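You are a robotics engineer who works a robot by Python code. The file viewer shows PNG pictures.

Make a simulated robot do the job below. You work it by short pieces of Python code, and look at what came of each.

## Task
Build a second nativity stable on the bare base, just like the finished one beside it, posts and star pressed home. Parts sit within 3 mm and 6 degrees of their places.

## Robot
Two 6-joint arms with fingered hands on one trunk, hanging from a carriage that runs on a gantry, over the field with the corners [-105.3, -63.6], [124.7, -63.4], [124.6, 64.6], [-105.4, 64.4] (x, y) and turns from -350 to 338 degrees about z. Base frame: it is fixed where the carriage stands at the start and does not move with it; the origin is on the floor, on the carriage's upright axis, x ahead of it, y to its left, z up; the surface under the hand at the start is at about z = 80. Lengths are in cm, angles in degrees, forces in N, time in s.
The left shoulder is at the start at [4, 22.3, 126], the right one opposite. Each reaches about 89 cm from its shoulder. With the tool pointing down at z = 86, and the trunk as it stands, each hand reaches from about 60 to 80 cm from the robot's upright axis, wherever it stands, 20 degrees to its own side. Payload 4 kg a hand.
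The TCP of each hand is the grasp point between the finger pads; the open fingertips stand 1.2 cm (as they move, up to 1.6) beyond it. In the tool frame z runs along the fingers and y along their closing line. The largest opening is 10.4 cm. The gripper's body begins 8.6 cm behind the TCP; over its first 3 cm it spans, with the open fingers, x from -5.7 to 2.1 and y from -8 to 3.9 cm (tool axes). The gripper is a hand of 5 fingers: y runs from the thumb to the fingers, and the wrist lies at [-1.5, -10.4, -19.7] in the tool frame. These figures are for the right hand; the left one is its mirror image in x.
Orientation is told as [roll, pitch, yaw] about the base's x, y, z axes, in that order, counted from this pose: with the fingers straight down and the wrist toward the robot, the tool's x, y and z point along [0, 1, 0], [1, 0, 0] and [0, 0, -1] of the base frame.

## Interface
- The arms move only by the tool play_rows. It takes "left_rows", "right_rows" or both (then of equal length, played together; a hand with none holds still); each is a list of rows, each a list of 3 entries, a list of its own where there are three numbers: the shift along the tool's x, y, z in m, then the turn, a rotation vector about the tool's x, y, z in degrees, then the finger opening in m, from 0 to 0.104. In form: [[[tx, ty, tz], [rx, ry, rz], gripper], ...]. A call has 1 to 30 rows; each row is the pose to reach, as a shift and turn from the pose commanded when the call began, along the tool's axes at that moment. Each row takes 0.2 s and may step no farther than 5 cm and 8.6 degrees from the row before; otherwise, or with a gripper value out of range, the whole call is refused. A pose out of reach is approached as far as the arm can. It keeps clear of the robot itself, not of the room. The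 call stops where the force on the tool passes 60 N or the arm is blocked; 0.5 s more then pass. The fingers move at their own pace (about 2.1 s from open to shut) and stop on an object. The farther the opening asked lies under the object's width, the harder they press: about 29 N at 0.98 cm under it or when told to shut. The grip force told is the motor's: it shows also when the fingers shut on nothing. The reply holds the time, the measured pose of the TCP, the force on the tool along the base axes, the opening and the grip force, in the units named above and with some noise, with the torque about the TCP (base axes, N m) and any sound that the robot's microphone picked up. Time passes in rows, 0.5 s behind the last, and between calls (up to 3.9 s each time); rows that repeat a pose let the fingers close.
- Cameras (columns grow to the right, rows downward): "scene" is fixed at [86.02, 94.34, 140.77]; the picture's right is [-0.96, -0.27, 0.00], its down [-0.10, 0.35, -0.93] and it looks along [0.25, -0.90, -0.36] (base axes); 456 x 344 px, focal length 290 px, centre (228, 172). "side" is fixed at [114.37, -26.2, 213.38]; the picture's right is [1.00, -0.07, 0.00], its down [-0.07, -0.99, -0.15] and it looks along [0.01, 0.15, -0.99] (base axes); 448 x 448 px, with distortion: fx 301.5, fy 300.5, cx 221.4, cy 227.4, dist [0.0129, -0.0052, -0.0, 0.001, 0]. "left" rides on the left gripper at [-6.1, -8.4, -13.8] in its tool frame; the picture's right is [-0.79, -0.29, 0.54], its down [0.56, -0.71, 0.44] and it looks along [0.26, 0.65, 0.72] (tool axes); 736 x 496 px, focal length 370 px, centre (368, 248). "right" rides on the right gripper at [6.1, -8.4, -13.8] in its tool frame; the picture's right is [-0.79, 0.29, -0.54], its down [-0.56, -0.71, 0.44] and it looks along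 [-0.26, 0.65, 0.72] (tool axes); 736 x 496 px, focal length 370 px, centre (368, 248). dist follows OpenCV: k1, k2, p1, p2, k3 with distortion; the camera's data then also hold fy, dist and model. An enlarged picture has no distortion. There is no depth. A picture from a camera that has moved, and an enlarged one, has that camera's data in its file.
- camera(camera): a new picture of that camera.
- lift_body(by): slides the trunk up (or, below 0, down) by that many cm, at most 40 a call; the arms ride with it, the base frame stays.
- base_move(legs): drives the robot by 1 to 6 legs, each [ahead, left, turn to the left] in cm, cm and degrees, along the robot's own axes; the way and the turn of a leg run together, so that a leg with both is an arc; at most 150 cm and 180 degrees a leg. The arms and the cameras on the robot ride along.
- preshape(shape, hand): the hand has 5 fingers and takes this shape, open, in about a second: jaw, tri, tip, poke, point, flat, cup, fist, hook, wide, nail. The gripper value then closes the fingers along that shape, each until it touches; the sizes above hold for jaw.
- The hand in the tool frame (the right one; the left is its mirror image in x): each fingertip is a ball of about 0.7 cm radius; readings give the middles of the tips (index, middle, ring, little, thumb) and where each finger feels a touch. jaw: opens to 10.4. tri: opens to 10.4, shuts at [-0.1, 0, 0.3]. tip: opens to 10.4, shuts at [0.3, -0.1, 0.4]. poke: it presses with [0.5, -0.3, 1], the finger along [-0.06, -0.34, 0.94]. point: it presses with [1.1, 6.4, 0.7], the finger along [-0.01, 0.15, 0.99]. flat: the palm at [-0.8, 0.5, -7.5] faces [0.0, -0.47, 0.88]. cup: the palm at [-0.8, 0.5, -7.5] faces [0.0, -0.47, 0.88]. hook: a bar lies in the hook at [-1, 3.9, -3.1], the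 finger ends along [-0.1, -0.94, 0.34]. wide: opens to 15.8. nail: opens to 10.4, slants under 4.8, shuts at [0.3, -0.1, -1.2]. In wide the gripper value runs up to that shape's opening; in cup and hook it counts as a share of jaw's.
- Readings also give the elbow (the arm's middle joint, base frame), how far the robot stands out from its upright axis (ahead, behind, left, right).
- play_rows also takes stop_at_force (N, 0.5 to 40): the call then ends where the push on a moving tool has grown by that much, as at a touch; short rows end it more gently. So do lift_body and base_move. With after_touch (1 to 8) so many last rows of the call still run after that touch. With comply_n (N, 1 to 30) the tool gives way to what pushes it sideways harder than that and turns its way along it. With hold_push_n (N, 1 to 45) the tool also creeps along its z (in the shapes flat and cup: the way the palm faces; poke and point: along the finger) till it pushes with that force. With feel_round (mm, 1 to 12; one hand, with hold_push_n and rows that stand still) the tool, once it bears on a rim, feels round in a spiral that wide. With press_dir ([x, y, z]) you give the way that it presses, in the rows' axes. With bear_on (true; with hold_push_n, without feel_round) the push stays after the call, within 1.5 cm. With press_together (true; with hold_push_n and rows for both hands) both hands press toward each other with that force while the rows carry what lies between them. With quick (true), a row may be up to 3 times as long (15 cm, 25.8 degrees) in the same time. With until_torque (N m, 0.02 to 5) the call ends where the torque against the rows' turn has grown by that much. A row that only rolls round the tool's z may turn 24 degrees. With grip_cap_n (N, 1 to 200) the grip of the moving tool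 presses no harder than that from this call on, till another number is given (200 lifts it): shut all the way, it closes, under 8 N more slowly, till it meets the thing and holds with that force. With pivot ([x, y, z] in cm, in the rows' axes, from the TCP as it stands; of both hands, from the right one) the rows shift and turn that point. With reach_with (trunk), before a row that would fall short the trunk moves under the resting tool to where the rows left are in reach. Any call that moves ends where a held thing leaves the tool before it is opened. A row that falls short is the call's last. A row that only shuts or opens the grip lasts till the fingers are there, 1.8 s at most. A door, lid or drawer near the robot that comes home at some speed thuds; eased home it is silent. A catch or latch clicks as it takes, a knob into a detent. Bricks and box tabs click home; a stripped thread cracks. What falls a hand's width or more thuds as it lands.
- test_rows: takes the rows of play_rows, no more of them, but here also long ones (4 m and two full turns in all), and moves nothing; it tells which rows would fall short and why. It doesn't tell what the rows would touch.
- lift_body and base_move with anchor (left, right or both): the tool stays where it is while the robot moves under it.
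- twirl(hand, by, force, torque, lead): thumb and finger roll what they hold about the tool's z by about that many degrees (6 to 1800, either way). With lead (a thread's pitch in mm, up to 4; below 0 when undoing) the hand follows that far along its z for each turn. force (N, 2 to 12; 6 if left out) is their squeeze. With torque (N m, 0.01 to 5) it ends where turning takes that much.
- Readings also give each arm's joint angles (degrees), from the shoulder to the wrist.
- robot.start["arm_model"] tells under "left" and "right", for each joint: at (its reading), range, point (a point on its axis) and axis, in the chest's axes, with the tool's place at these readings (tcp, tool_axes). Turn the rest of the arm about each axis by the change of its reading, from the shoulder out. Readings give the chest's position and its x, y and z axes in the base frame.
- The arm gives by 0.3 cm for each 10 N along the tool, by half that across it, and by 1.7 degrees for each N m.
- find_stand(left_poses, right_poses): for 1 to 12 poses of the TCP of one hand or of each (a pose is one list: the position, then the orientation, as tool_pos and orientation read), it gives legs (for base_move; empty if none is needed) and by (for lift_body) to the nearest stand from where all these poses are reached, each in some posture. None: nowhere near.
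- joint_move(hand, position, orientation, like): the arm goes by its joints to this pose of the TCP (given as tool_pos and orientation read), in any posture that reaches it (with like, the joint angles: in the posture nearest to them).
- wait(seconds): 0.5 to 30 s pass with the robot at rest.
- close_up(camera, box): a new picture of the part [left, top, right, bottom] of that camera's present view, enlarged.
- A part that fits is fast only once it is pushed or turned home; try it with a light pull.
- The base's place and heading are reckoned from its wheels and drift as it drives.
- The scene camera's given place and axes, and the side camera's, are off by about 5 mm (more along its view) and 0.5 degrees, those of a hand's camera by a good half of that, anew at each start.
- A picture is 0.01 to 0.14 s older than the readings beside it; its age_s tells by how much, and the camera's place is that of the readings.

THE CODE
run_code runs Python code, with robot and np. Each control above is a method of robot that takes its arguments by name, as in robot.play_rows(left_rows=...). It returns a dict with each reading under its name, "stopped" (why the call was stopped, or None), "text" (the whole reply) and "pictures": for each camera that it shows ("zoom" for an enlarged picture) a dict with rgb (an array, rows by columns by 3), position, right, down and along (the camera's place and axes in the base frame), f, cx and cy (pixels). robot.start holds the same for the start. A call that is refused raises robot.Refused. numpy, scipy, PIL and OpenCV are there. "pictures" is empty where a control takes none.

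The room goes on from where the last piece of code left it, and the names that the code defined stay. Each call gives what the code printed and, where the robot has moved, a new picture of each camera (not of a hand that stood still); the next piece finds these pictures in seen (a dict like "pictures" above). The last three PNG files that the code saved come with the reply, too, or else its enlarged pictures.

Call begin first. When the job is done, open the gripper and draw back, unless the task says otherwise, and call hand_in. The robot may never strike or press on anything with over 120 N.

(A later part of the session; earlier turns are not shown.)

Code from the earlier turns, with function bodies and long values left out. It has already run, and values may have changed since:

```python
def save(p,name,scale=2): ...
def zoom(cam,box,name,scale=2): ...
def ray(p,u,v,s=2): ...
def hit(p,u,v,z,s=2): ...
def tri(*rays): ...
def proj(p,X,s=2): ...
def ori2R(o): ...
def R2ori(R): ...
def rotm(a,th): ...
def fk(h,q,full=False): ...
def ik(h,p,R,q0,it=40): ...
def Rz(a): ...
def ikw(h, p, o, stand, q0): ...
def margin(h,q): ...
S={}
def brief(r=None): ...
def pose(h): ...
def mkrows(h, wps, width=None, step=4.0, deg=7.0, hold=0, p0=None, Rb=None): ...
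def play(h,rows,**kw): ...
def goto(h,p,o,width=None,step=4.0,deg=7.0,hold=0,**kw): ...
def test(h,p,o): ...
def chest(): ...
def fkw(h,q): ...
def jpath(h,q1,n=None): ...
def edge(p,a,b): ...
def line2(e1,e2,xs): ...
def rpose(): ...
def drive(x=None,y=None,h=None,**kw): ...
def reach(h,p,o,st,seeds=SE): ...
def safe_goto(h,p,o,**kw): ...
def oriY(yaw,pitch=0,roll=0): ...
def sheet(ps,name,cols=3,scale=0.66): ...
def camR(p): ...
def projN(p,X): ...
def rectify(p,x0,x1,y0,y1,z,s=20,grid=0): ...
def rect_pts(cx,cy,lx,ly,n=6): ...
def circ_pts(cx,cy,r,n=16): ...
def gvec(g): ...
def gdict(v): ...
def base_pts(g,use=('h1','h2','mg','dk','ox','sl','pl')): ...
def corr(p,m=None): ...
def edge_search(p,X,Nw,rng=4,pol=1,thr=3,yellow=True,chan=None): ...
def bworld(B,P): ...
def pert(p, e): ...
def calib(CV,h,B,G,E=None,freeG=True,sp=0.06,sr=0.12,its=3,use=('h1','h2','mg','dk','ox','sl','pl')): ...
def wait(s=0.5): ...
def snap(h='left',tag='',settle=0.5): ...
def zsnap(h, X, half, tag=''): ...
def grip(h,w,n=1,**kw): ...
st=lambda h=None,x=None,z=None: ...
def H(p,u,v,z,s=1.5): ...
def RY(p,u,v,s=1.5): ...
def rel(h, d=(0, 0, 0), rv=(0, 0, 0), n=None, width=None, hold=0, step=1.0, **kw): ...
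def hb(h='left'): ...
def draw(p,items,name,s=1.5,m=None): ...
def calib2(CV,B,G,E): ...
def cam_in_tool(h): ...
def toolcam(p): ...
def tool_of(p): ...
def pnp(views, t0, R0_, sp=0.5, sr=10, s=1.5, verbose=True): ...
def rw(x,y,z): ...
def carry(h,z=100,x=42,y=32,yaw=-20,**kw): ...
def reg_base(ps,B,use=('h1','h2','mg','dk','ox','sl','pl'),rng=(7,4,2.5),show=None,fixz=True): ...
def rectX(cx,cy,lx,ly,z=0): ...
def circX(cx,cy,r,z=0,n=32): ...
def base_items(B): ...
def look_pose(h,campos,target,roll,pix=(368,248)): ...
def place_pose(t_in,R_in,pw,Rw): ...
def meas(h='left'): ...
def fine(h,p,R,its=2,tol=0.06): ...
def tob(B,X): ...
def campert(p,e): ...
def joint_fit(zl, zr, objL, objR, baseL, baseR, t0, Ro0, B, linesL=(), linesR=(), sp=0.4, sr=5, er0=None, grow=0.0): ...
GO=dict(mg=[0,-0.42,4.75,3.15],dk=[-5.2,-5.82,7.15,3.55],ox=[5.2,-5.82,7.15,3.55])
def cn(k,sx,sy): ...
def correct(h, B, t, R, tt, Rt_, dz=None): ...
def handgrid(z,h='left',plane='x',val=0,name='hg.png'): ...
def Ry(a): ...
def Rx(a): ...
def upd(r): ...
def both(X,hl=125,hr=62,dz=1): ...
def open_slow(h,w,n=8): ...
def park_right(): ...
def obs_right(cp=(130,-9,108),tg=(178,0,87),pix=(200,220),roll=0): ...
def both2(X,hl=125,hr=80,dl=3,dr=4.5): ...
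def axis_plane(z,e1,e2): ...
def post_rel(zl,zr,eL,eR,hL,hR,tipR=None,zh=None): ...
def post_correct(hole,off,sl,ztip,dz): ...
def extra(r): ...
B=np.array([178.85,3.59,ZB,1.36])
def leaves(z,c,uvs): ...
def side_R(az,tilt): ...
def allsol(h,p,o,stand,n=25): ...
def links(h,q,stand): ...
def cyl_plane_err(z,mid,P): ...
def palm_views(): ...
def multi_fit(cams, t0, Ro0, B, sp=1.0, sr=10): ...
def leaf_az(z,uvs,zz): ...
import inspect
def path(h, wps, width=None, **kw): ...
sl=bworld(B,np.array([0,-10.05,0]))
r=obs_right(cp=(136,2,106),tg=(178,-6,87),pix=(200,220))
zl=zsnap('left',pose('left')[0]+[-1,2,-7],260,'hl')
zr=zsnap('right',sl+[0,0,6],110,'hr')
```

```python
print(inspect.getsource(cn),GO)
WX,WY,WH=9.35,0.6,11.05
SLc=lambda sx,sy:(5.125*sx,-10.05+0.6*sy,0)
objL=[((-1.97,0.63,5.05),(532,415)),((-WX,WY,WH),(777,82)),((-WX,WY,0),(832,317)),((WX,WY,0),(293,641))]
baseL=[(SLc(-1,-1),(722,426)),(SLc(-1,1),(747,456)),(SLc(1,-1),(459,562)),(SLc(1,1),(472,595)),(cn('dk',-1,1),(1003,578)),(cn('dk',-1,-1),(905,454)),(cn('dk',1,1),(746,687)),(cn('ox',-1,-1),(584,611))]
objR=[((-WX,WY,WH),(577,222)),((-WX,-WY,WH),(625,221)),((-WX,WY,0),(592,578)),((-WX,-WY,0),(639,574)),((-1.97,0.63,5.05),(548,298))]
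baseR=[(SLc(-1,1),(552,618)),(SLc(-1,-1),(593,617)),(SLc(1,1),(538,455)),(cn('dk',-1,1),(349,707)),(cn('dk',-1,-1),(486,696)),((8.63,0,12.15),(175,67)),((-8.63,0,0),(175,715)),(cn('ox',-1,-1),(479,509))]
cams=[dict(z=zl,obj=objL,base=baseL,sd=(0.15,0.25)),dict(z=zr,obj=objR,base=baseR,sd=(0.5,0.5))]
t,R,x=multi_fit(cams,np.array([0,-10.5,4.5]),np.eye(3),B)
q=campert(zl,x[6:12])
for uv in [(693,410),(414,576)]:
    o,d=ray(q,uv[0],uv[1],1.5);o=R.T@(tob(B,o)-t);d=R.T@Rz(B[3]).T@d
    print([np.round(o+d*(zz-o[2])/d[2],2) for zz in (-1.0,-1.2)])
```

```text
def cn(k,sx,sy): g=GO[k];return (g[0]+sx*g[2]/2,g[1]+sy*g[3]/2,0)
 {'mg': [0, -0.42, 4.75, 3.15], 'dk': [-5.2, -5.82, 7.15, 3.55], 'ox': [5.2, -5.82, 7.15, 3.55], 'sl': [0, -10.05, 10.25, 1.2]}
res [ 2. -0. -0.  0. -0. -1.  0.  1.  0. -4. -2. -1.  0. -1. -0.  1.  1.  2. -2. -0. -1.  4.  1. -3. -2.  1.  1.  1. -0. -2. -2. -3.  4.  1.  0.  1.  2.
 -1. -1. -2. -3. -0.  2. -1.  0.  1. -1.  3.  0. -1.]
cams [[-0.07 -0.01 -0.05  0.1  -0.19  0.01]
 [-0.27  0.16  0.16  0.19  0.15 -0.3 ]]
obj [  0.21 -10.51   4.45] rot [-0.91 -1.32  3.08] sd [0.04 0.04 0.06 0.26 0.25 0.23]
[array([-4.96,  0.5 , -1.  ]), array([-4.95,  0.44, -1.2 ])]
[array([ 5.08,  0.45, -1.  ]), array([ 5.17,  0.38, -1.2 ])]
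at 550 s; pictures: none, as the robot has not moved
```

```python
r=correct('left',B,t,R,[0,-10.05,0],np.eye(3),dz=0)
r=rel('left',[0,0,-2.5],step=0.4,stop_at_force=3);brief()
def wall_views():
    snap();zl=zsnap('left',sl+[-1,1,3],230,'hl');snap('right',settle=0);zr=zsnap('right',sl+[-3,0,5],105,'hr');return zl,zr
zl,zr=wall_views()
```

```text
t 552.6 robot [123.27, 34.38, -72.6] chest [123.22, 34.49, 145.61] stopped None
left [179.25, -6.86, 93.46] [-1.1, 1.1, -91.7] F [-0.1, 0.2, -1.9] w 1.03 g 12.0 q [19.6, 22.2, 0.0, 71.6, 39.0, -61.1, -30.2]
right [132.03, -13.15, 107.86] [27.8, -19.8, -37.6] F [0.0, 0.3, 0.0] w 10.37 g 0.1 q [6.2, -6.2, 0.0, 113.1, 45.6, -82.3, -21.7]
at 553 s; pictures: scene, left, side, hl.png, hr.png
```

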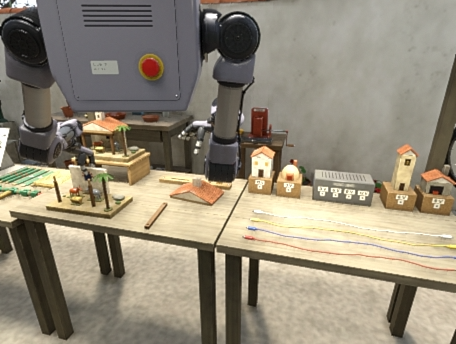

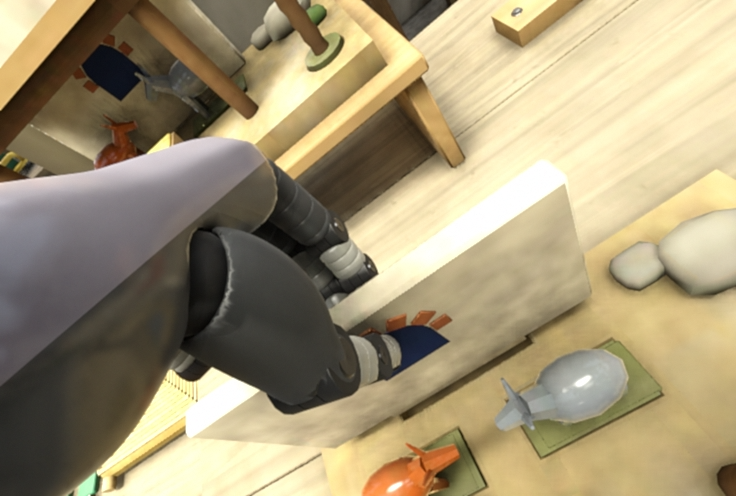

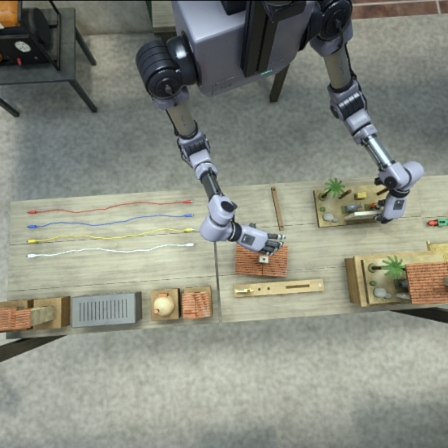

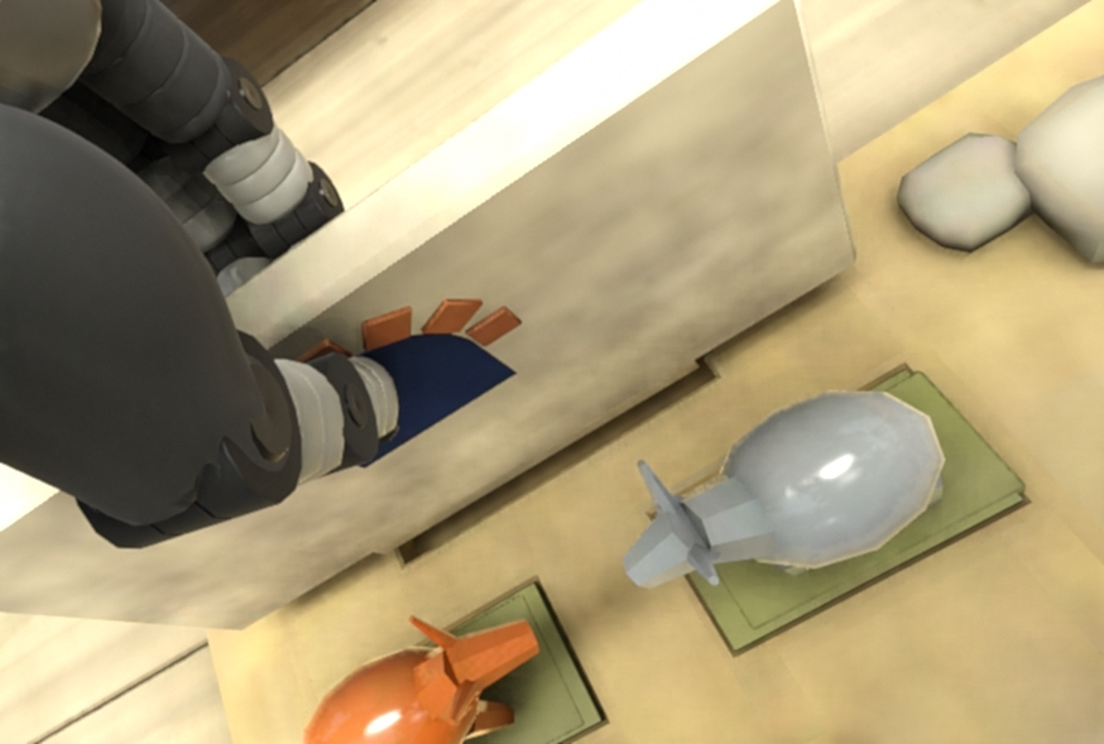

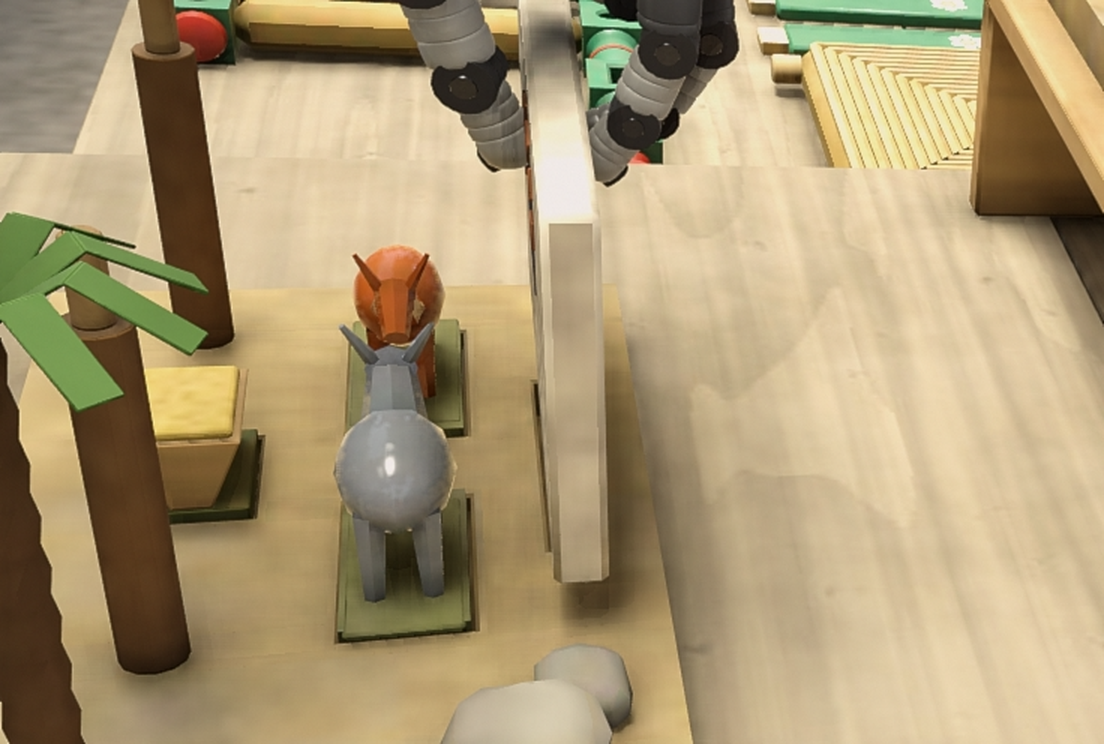

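```python
objL=[((-1.97,0.63,5.05),(515,373)),((-WX,WY,0),(855,262)),((WX,WY,0),(243,629)),((-4.98,0.44,-1.15),(699,367)),((5.02,0.44,-1.15),(380,554))]
baseL=[(SLc(-1,1),(719,377)),(SLc(1,1),(402,568)),(cn('dk',-1,1),(1029,503)),(cn('dk',-1,-1),(905,363)),(cn('dk',1,1),(734,656)),(cn('ox',-1,-1),(537,576)),(cn('ox',-1,1),(608,723))]
objR=[((-WX,WY,WH),(541,223)),((-WX,-WY,WH),(598,222)),((-WX,WY,0),(554,581)),((-WX,-WY,0),(608,579))]
baseR=[(SLc(-1,1),(546,552)),(SLc(1,1),(531,380)),(cn('dk',-1,1),(335,644)),(cn('dk',-1,-1),(479,632)),((-8.63,0,0),(153,652)),(cn('ox',-1,-1),(471,437)),(cn('mg',-1,-1),(258,519))]
cams=[dict(z=zl,obj=objL,base=baseL,sd=(0.15,0.25)),dict(z=zr,obj=objR,base=baseR,sd=(0.5,0.5))]
t,R,x=multi_fit(cams,np.array([0,-10.05,2.0]),np.eye(3),B)
```

```text
res [ 1.  0. -0.  0. -1. -0. -2. -1.  3. -1. -0.  0. -1. -0.  1.  1. -2. -1. -2.  3. -0. -3.  3. -0.  2. -0. -2.  1.  2. -0. -4. -2.  1.  0.  0. -0. -2.
 -1.  1. -1.  0.  3.  1. -0. -1. -1.]
cams [[-0.02  0.04  0.07  0.01 -0.07 -0.  ]
 [-0.17  0.24  0.05  0.29  0.1  -0.27]]
obj [  0.12 -10.2    1.91] rot [ 0.12 -0.26 -0.39] sd [0.03 0.03 0.07 0.32 0.3  0.21]
at 553 s; pictures: none, as the robot has not moved
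```

```python
r=correct('left',B,t,R,[0,-10.05,0],np.eye(3),dz=-0.3);z0=pose('left')[0][2];print(z0)
r=rel('left',[0,0,-1.9],step=0.15,hold=1,stop_at_force=4.5);extra(r);brief();print('down',z0-pose('left')[0][2])
zl,zr=wall_views();print([l for l in wait(0.6)['text'].split('\n') if 'left_mean' in l])
```

```text
93.05
STOPPED: stopped in row 7 (left hand): the force on the tool changed by as much as was asked; the commanded pose now lies on the row's line, as far along as the tool got
t 555.8 robot [123.27, 34.38, -72.6] chest [123.22, 34.49, 145.61] stopped stopped in row 7 (left hand): the force on the tool changed by as much as was asked; the commanded pose now lies on the row's line, as far along as the tool got
left [179.18, -6.74, 92.39] [-1.6, 1.0, -91.8] F [-0.3, -0.4, -2.3] w 1.04 g 11.7 q [19.5, 22.1, 0.0, 70.2, 39.9, -59.9, -31.2]
right [132.02, -13.16, 107.86] [27.8, -19.8, -37.6] F [0.0, 0.0, 0.7] w 10.37 g 0.1 q [6.2, -6.2, 0.0, 113.1, 45.6, -82.3, -21.7]
down 0.6599999999999966
['left_mean force: [0.04, 0.18, -1.79]']
at 557 s; pictures: scene, left, side, hl.png, hr.png
```

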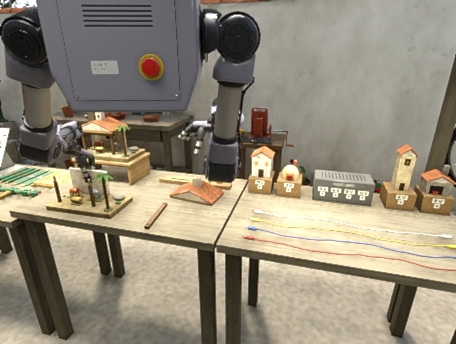

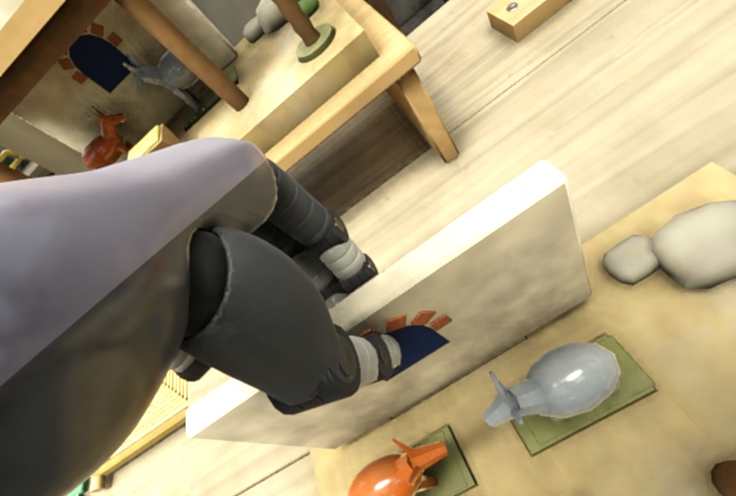

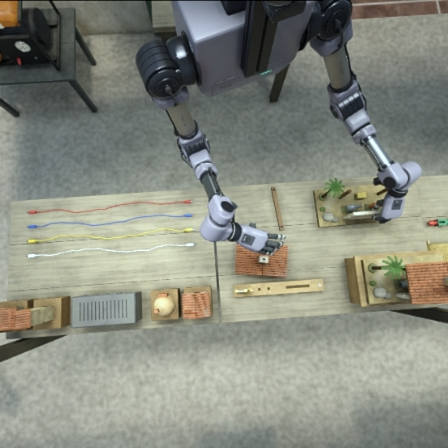

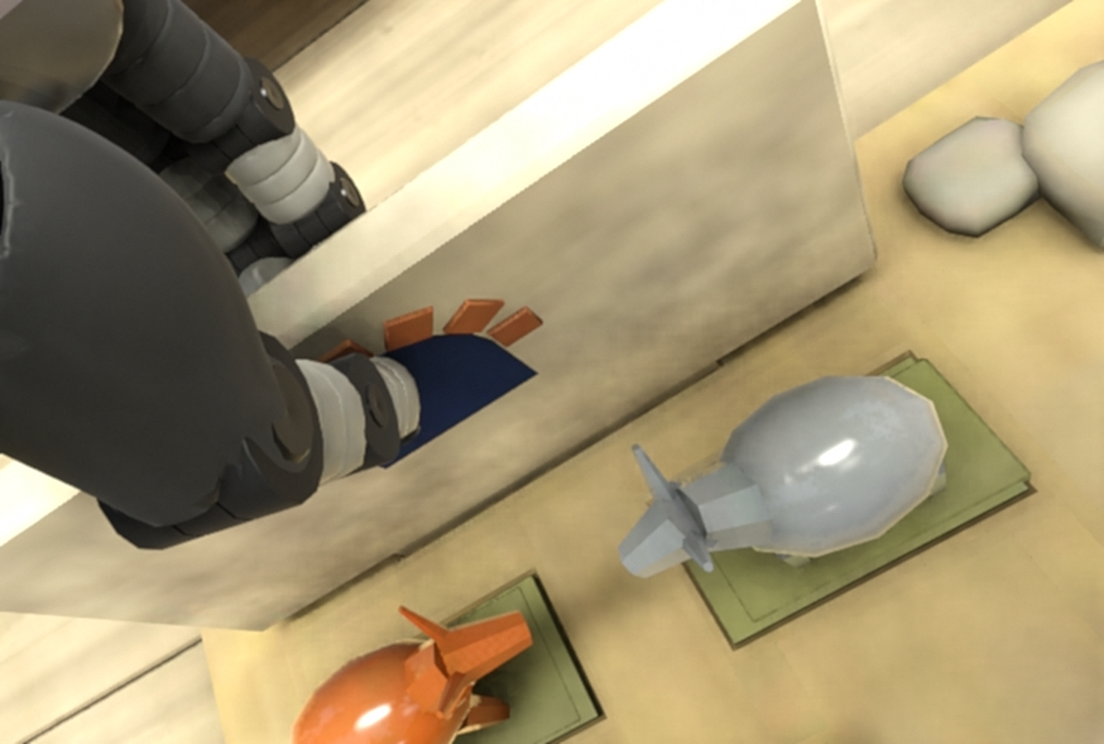

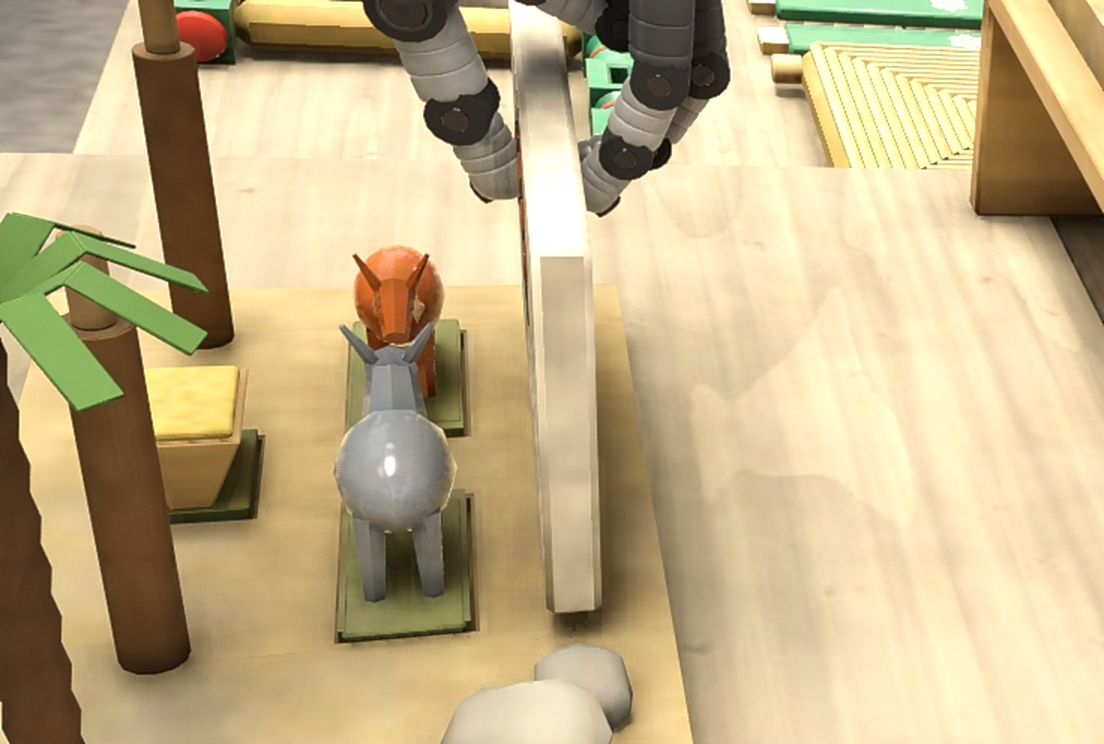

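```python
objL=[((-1.97,0.63,5.05),(537,373)),((-WX,WY,0),(876,262)),((WX,WY,0),(264,630))]
baseL=[(cn('dk',-1,1),(1037,490)),(cn('dk',-1,-1),(911,349)),(cn('dk',1,1),(734,650)),(cn('ox',-1,-1),(533,568)),(cn('ox',-1,1),(606,716))]
objR=[((-WX,WY,WH),(534,257)),((-WX,-WY,WH),(592,256)),((-WX,WY,0),(547,612)),((-WX,-WY,0),(602,610))]
baseR=[(cn('dk',-1,1),(335,644)),(cn('dk',-1,-1),(479,632)),((-8.63,0,0),(153,652)),(cn('ox',-1,-1),(471,437)),(cn('mg',-1,-1),(258,519))]
cams=[dict(z=zl,obj=objL,base=baseL,sd=(0.15,0.25)),dict(z=zr,obj=objR,base=baseR,sd=(0.5,0.5))]
t,R,x=multi_fit(cams,np.array([0,-10.05,1.0]),np.eye(3),B)
snap(settle=0);z1=zsnap('left',bworld(B,np.array([-5.1,-9.5,0])),40,'a');z2=zsnap('left',bworld(B,np.array([5.1,-9.5,0])),40,'b')
```

```text
res [ 0.  0. -1. -0.  1. -0.  1.  1. -3. -1. -2.  2.  2. -3.  2.  1.  3. -0. -3.  1.  3. -0. -4. -2. -2. -1.  2. -1.  0.  3.  1. -0. -1. -1.]
cams [[ 0.05  0.08  0.12 -0.02  0.02 -0.08]
 [-0.2   0.28  0.15  0.34  0.06 -0.29]]
obj [-0.05 -9.98  0.89] rot [ 0.15  0.25 -0.26] sd [0.04 0.04 0.08 0.36 0.33 0.24]
at 557 s; pictures: a.png, b.png
```

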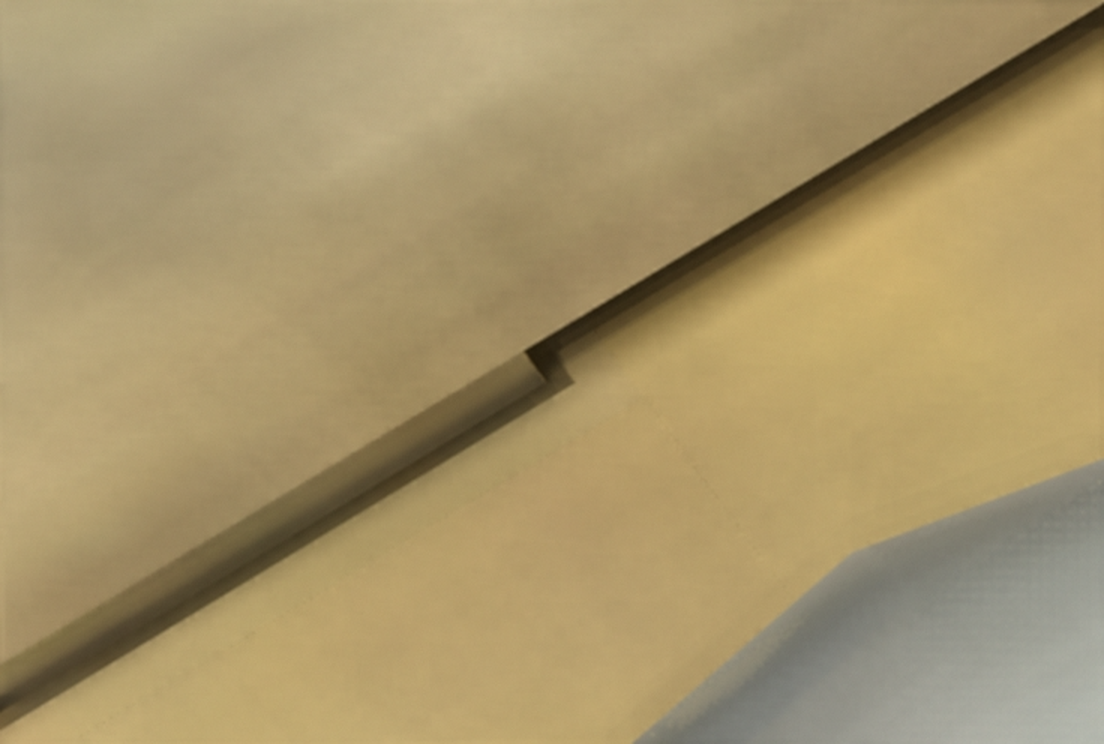

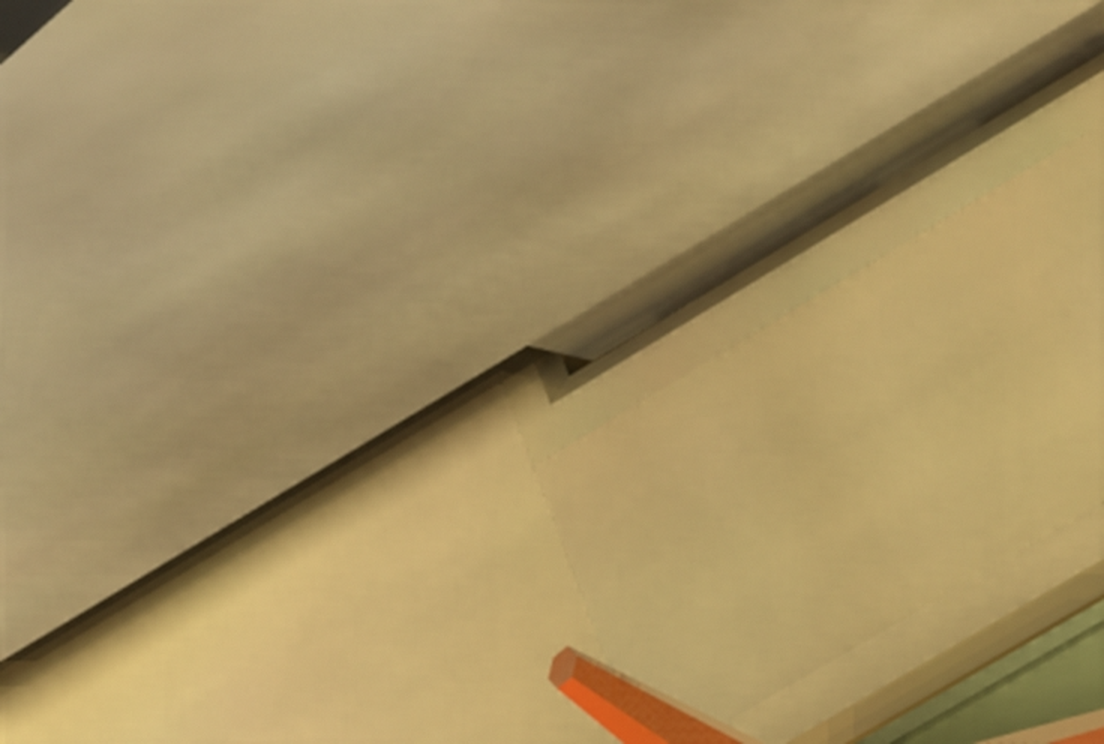

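```python
z0=pose('left')[0][2]
r=rel('left',[0.02,-0.03,-1.2],step=0.12,hold=1,stop_at_force=6.5);extra(r);brief();print('down',z0-pose('left')[0][2])
zl,zr=wall_views();print([l for l in wait(0.6)['text'].split('\n') if 'left_mean' in l])
```

```text
STOPPED: stopped in row 12 (left hand): the force on the tool changed by as much as was asked; the commanded pose now lies on the row's line, as far along as the tool got
t 559.9 robot [123.27, 34.38, -72.6] chest [123.22, 34.49, 145.61] stopped stopped in row 12 (left hand): the force on the tool changed by as much as was asked; the commanded pose now lies on the row's line, as far along as the tool got
left [179.06, -6.75, 91.56] [-1.6, 1.0, -91.7] F [-0.7, 0.2, 0.0] w 0.97 g 11.7 q [19.9, 21.6, 0.0, 68.3, 39.8, -58.8, -32.2]
right [132.03, -13.16, 107.86] [27.8, -19.8, -37.6] F [0.0, -0.3, 0.3] w 10.37 g 0.1 q [6.2, -6.2, 0.0, 113.1, 45.6, -82.3, -21.7]
down 0.8599999999999994
['left_mean force: [0.23, 0.57, -0.13]']
at 561 s; pictures: scene, left, side, hl.png, hr.png
```

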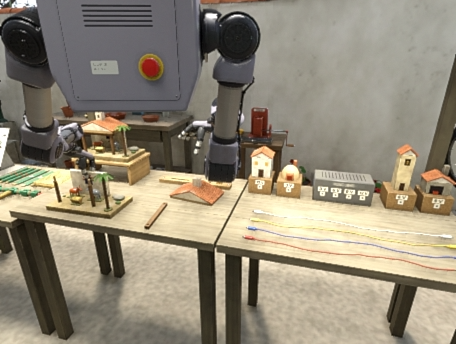

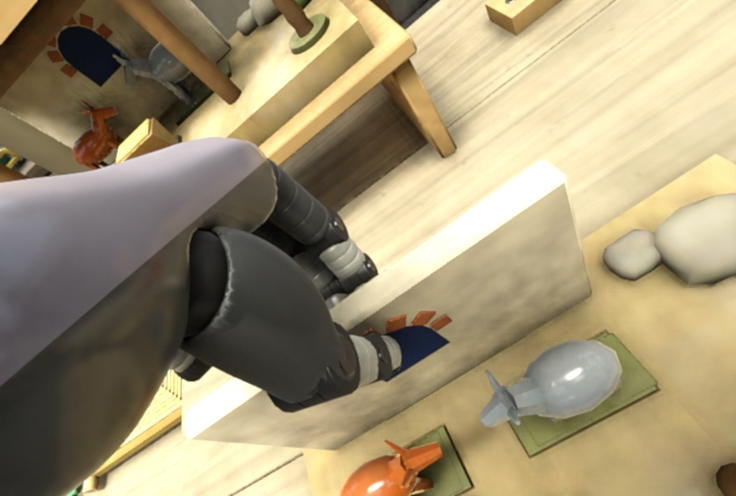

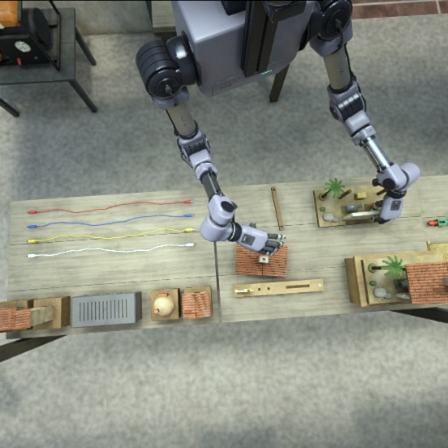

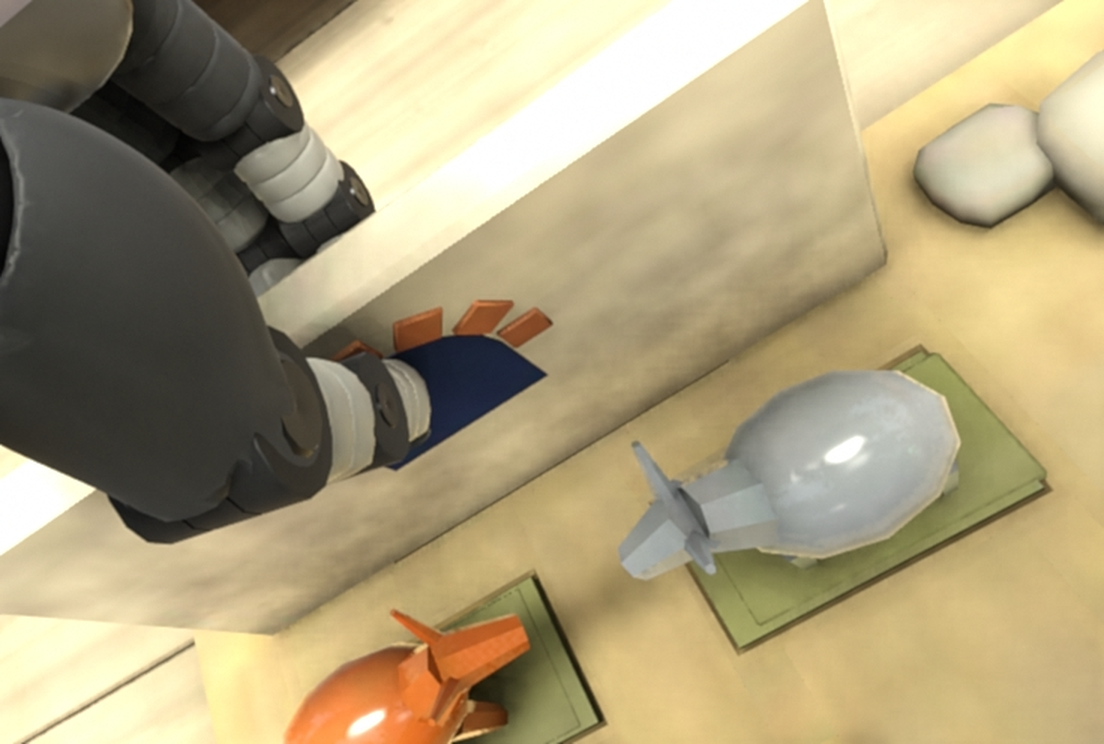

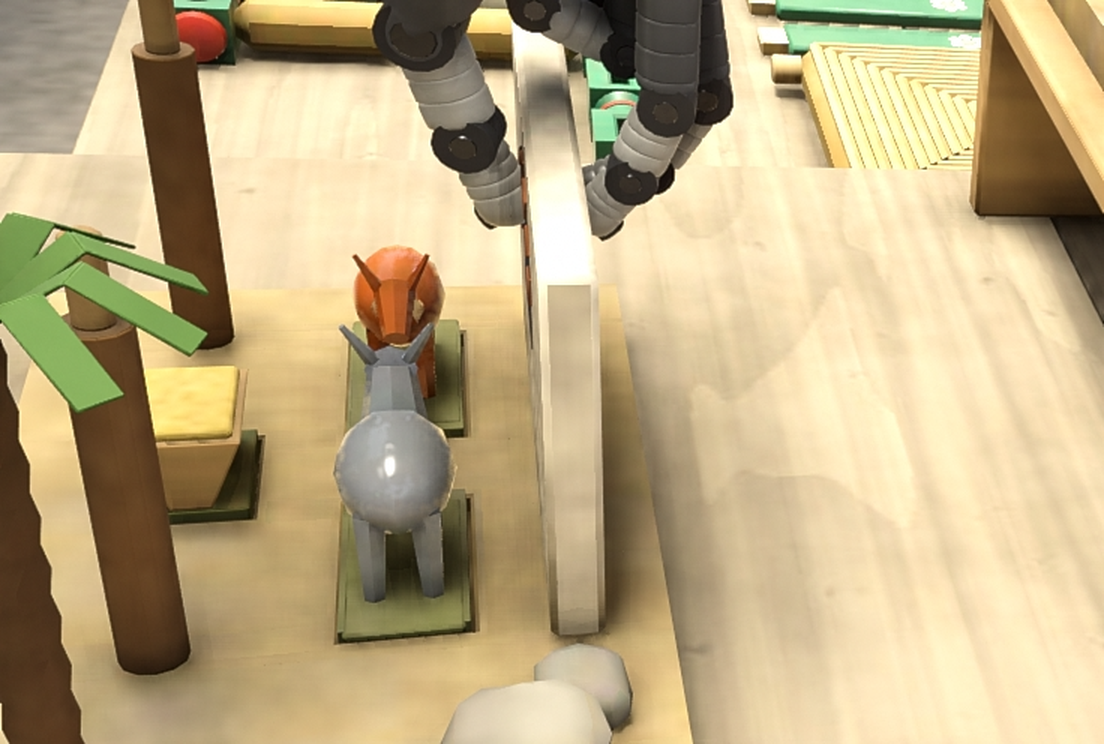

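```python
r=open_slow('left',0.04);extra(r)
r=rel('left',[0,0,6],step=1.0,stop_at_force=4)
r=safe_goto('left',[180,-5,106],[0,0,-88.6]);brief()
snap();zl=zsnap('left',bworld(B,np.array([-2,-4,4])),260,'hl');snap('right',settle=0);zr=zsnap('right',sl+[-3,3,5],130,'hr')
```

```text
t 568.8 robot [123.27, 34.38, -72.6] chest [123.22, 34.49, 145.61] stopped None
left [180.07, -4.83, 106.04] [0.1, 0.1, -88.4] F [0.5, -0.1, -0.6] w 3.9 g 0.0 q [15.2, 32.0, 0.0, 96.0, 40.9, -74.2, -12.3]
right [132.1, -13.13, 107.88] [27.8, -19.8, -37.6] F [-0.4, -0.4, 0.4] w 10.37 g 0.1 q [6.2, -6.2, 0.0, 113.1, 45.6, -82.3, -21.7]
at 569 s; pictures: scene, left, side, hl.png, hr.png
```

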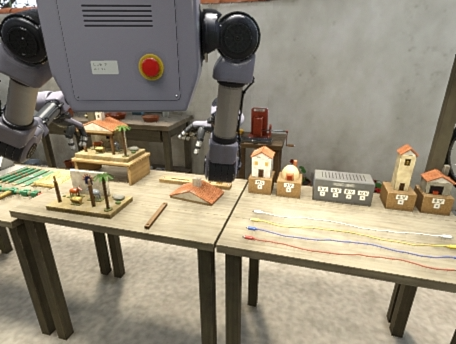

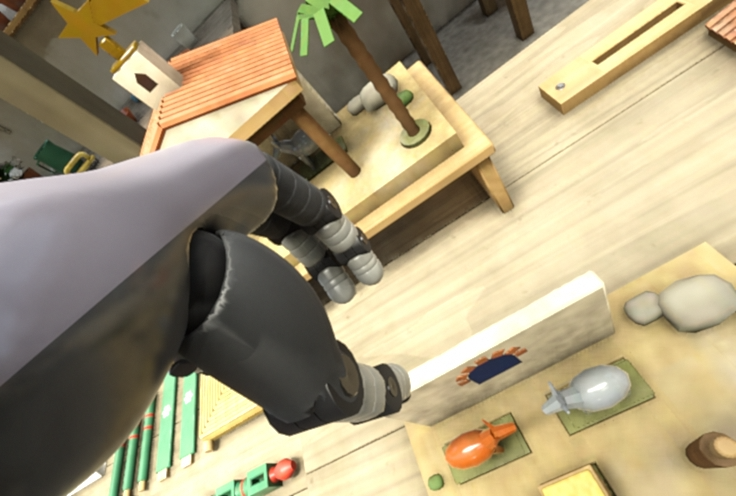

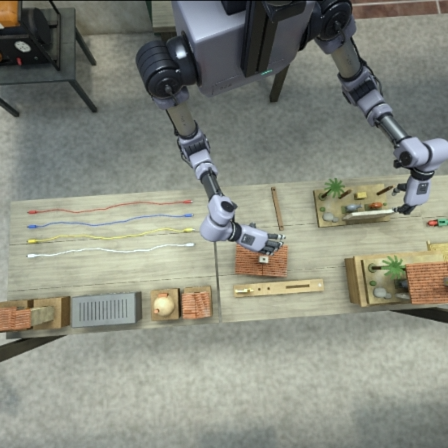

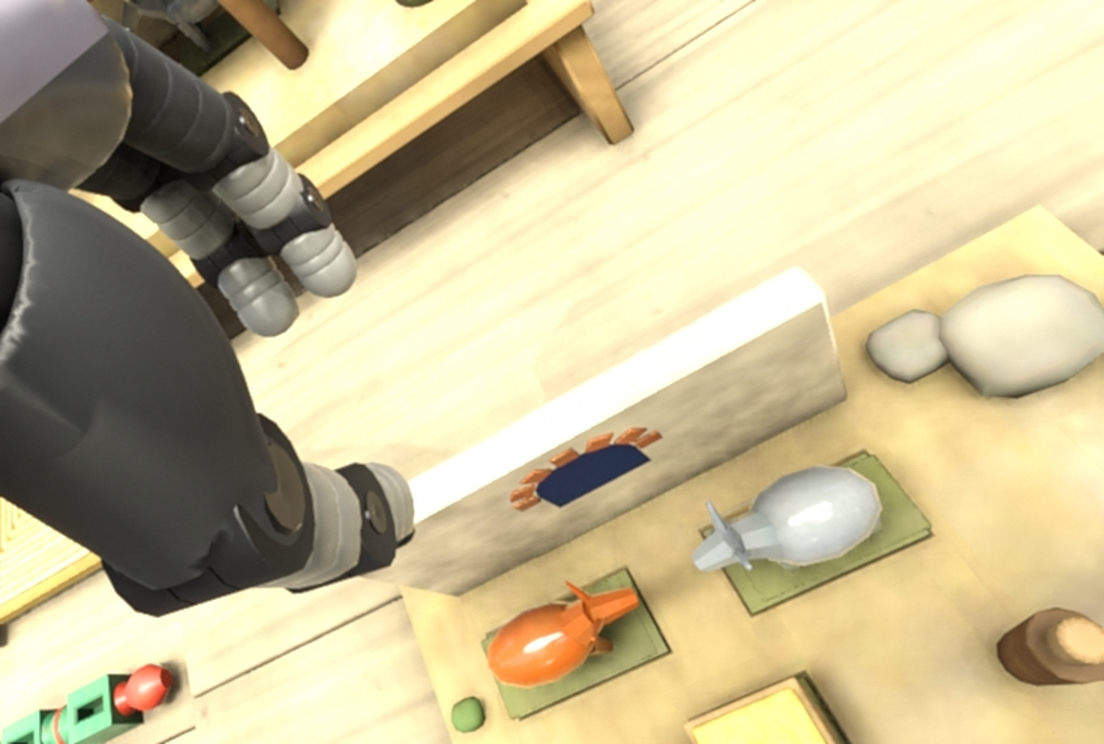

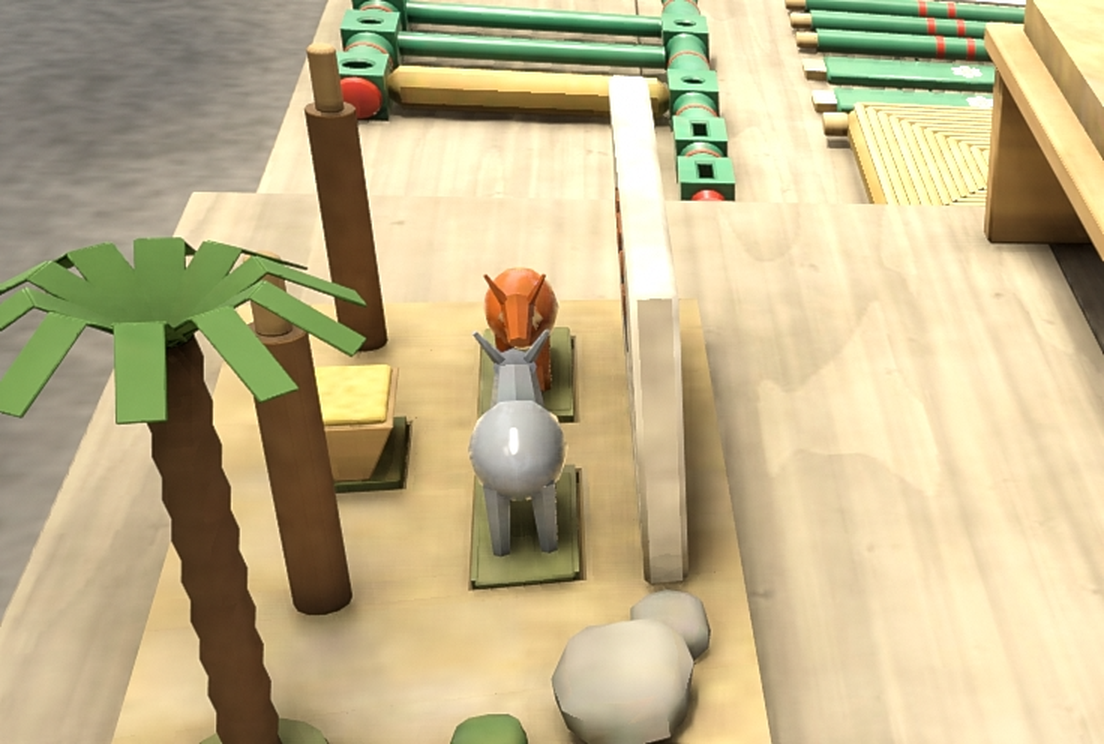

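```python
for hd in (-130,-120,-110,-100,-90,-80,-72,-60):
  for x_ in (123.2,112):
    s_=[x_,34.5,hd,145.6];out=[]
    for p,o in [((141.9,0.8,81),[0,0,-174]),((141.9,0.8,100),[0,0,-174]),((141.9,0.8,81),[0,0,6]),((141.9,0.8,100),[0,0,6])]:
        q=reach('left',p,o,s_);out.append(None if q is None else np.round(q[[0,1,3,4,5,6]]).astype(int).tolist())
    print(hd,x_,out)
```

```text
-130 123.2 [[-47, 35, 104, 71, -30, -67], None, [-25, -1, 92, -25, -95, 140], None]
-130 112 [[-54, 51, 90, 124, -26, -109], None, [-36, 14, 96, -11, -88, 145], [-57, 42, 139, 14, -112, 167]]
-120 123.2 [[-36, 29, 103, 64, -45, -70], None, [-18, -6, 87, -35, -92, 132], None]
-120 112 [[-43, 46, 94, 96, -36, -90], None, [-27, 9, 92, -20, -89, 133], None]
-110 123.2 [[-24, 22, 100, 57, -60, -75], [-41, 56, 136, 60, -49, -36], [-13, -12, 80, -44, -88, 125], [-14, -20, 115, -57, -109, 98]]
-110 112 [[-29, 39, 92, 81, -52, -86], None, [-19, 3, 86, -30, -87, 123], None]
-100 123.2 [[-14, 12, 95, 49, -73, -82], [-19, 28, 131, 57, -85, -52], [-8, -17, 73, -53, -83, 121], None]
-100 112 [[-15, 29, 89, 68, -68, -88], [-38, 74, 125, 88, -42, -58], [-11, -3, 80, -39, -83, 116], [-12, -6, 116, -44, -109, 92]]
-90 123.2 [[-5, 3, 88, 40, -81, -89], [-6, 6, 124, 45, -106, -65], [-4, -22, 65, -61, -78, 118], None]
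-90 112 [[-3, 19, 82, 57, -80, -93], [-10, 38, 120, 72, -86, -63], [-5, -10, 73, -48, -78, 111], [-6, -16, 108, -54, -100, 83]]
-80 123.2 [[3, -6, 79, 31, -86, -97], None, None, None]
-80 112 [[7, 8, 73, 45, -87, -101], [4, 16, 112, 57, -108, -72], [0, -16, 64, -56, -73, 108], None]
-72 123.2 [[9, -12, 71, 24, -87, -102], None, None, None]
-72 112 [[15, 1, 64, 37, -89, -106], None, [4, -20, 57, -63, -69, 107], None]
-60 123.2 [[17, -21, 55, 16, -84, -109], None, None, None]
-60 112 [[27, -9, 44, 27, -85, -114], None, None, None]
at 569 s; pictures: none, as the robot has not moved
```

```python
r=safe_goto('left',rw(48,30,109),[0,0,rpose()[2]-20]);
r=drive(h=-100);brief()
r=safe_goto('left',[146,-8,102],[0,0,-150])
r=safe_goto('left',[146,-4,93],[0,0,-174]);brief()
snap();za=zsnap('left',[141.9,0.8,81.3],220,'a')
```

```text
drive -> [ 123.24   34.48 -100.14] None
t 573.0 robot [123.44, 34.42, -100.3] chest [123.24, 34.48, 145.61] stopped None
left [144.16, -18.2, 108.93] [0.3, 0.0, -120.1] F [0.2, -0.6, 0.1] w 3.88 g 0.0 q [6.8, 17.6, 0.0, 120.5, 27.0, -88.8, -7.5]
right [108.88, -11.89, 107.7] [27.9, -19.9, -65.3] F [-0.4, -0.2, -1.0] w 10.37 g 0.0 q [6.2, -6.2, 0.0, 113.1, 45.6, -82.2, -21.7]
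t 576.8 robot [123.44, 34.42, -100.4] chest [123.24, 34.48, 145.61] stopped None
left [146.17, -3.9, 93.05] [0.0, 0.3, -174.2] F [-0.7, -0.2, 0.2] w 3.88 g 0.1 q [-12.6, 28.4, 0.0, 111.4, 61.0, -80.0, -65.1]
right [108.85, -11.9, 107.71] [27.9, -19.9, -65.3] F [-0.6, 0.6, 0.2] w 10.37 g 0.1 q [6.2, -6.2, 0.0, 113.1, 45.6, -82.3, -21.7]
at 577 s; pictures: scene, right, left, side, a.png
```

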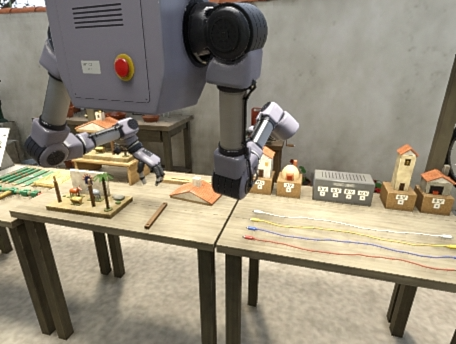

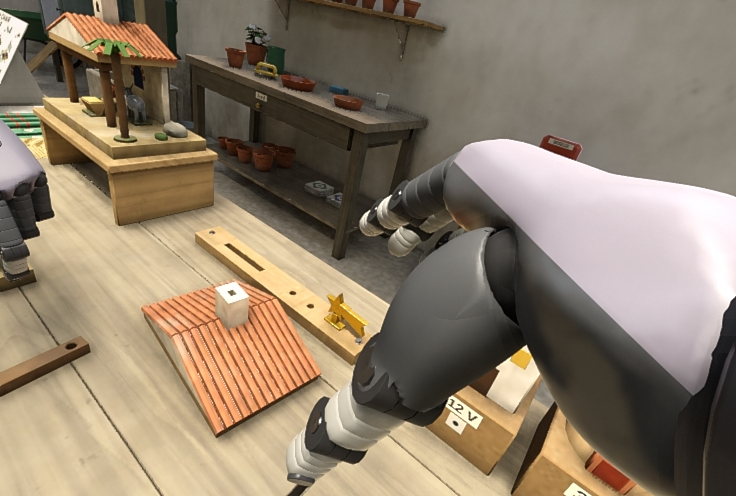

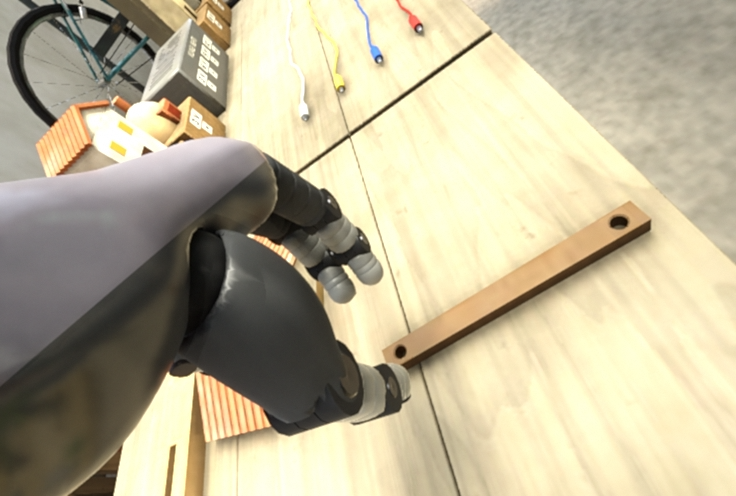

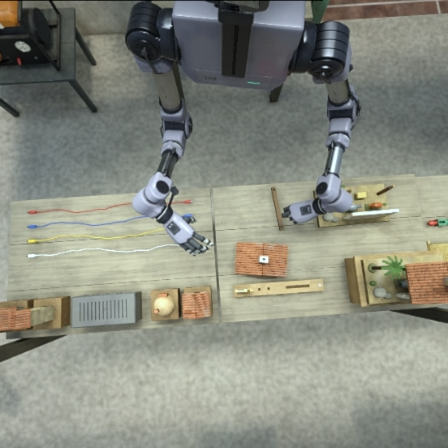

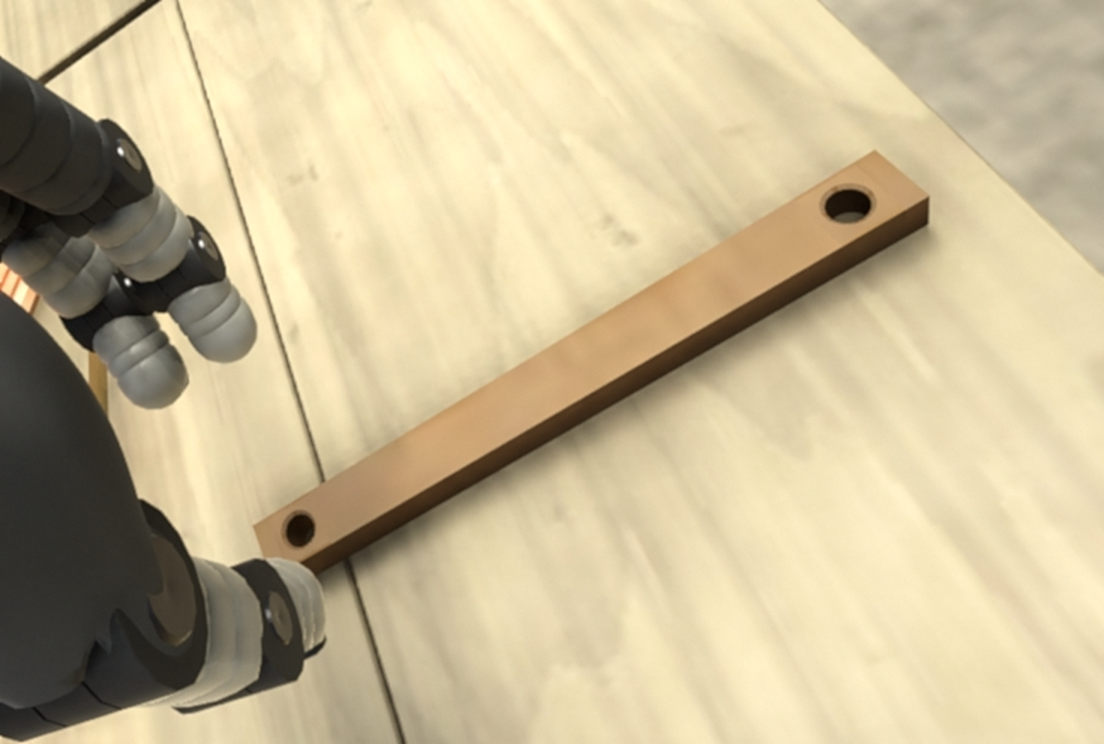

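```python
hA=H(za,848,204,81.35);hB=H(za,300,529,81.35);print(hA,hB,np.linalg.norm(hA-hB),(hA+hB)/2,np.degrees(np.arctan2(*(hA-hB)[1::-1])))
for u,v in [(875,150),(928,196),(254,526)]: print(H(za,u,v,81.35))
print(H(za,929,225,80.05))
q=np.array(S['left_joint angles']);L=links('left',q,st());print(np.round(L,1))
x_,R_,pts_,ax=fk('left',q,True);print(np.round(np.array(ax)@Rz(st()[2]).T,2))
z1=zoom('side',[270,130,380,240],'b');z2=zoom('scene',[20,90,180,220],'c')
qp=reach('left',(141.9,0.8,81.35),[0,0,-174],st());print(qp);print(np.round(links('left',qp,st()),1));x_,R_,pts_,ax=fk('left',qp,True);print(np.round(np.array(ax)@Rz(st()[2]).T,2))
```

```text
[141.19   9.24  81.35] [142.98  -7.87  81.35] 17.19754365931929 [142.09   0.68  81.35] 95.96066003830096
[140.16  10.53  81.35]
[141.93  10.69  81.35]
[142.26  -9.36  81.35]
[142.04  10.65  80.05]
[[137.5  27.9 145.6]
 [144.5  26.6 145.6]
 [149.7  27.7 136.7]
 [161.2  27.3 115.4]
 [159.1  17.3 113.8]
 [156.6  -4.4 112.7]
 [153.4  -4.8 108.3]]
[[-0.98  0.18  0.  ]
 [-0.17 -0.96 -0.22]
 [ 0.    0.    0.  ]
 [-0.85  0.26 -0.46]
 [ 0.34  0.93 -0.11]
 [-0.76  0.35  0.54]
 [ 0.6   0.06  0.8 ]]
[-14.14  12.54   0.    95.75  49.26 -72.75 -81.13]
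[[137.5  27.9 145.6]
 [144.5  26.6 145.6]
 [147.1  28.6 135.8]
 [152.8  30.5 112.3]
 [151.5  21.2 107.9]
 [152.4   0.4 101.1]
 [149.2   0.1  96.7]]
[[-0.98  0.18  0.  ]
 [-0.17 -0.95 -0.24]
 [ 0.    0.    0.  ]
 [-0.95  0.22 -0.21]
 [ 0.2   0.97  0.15]
 [-0.8   0.07  0.59]
 [ 0.6   0.06  0.8 ]]
at 577 s; pictures: b.png, c.png
```

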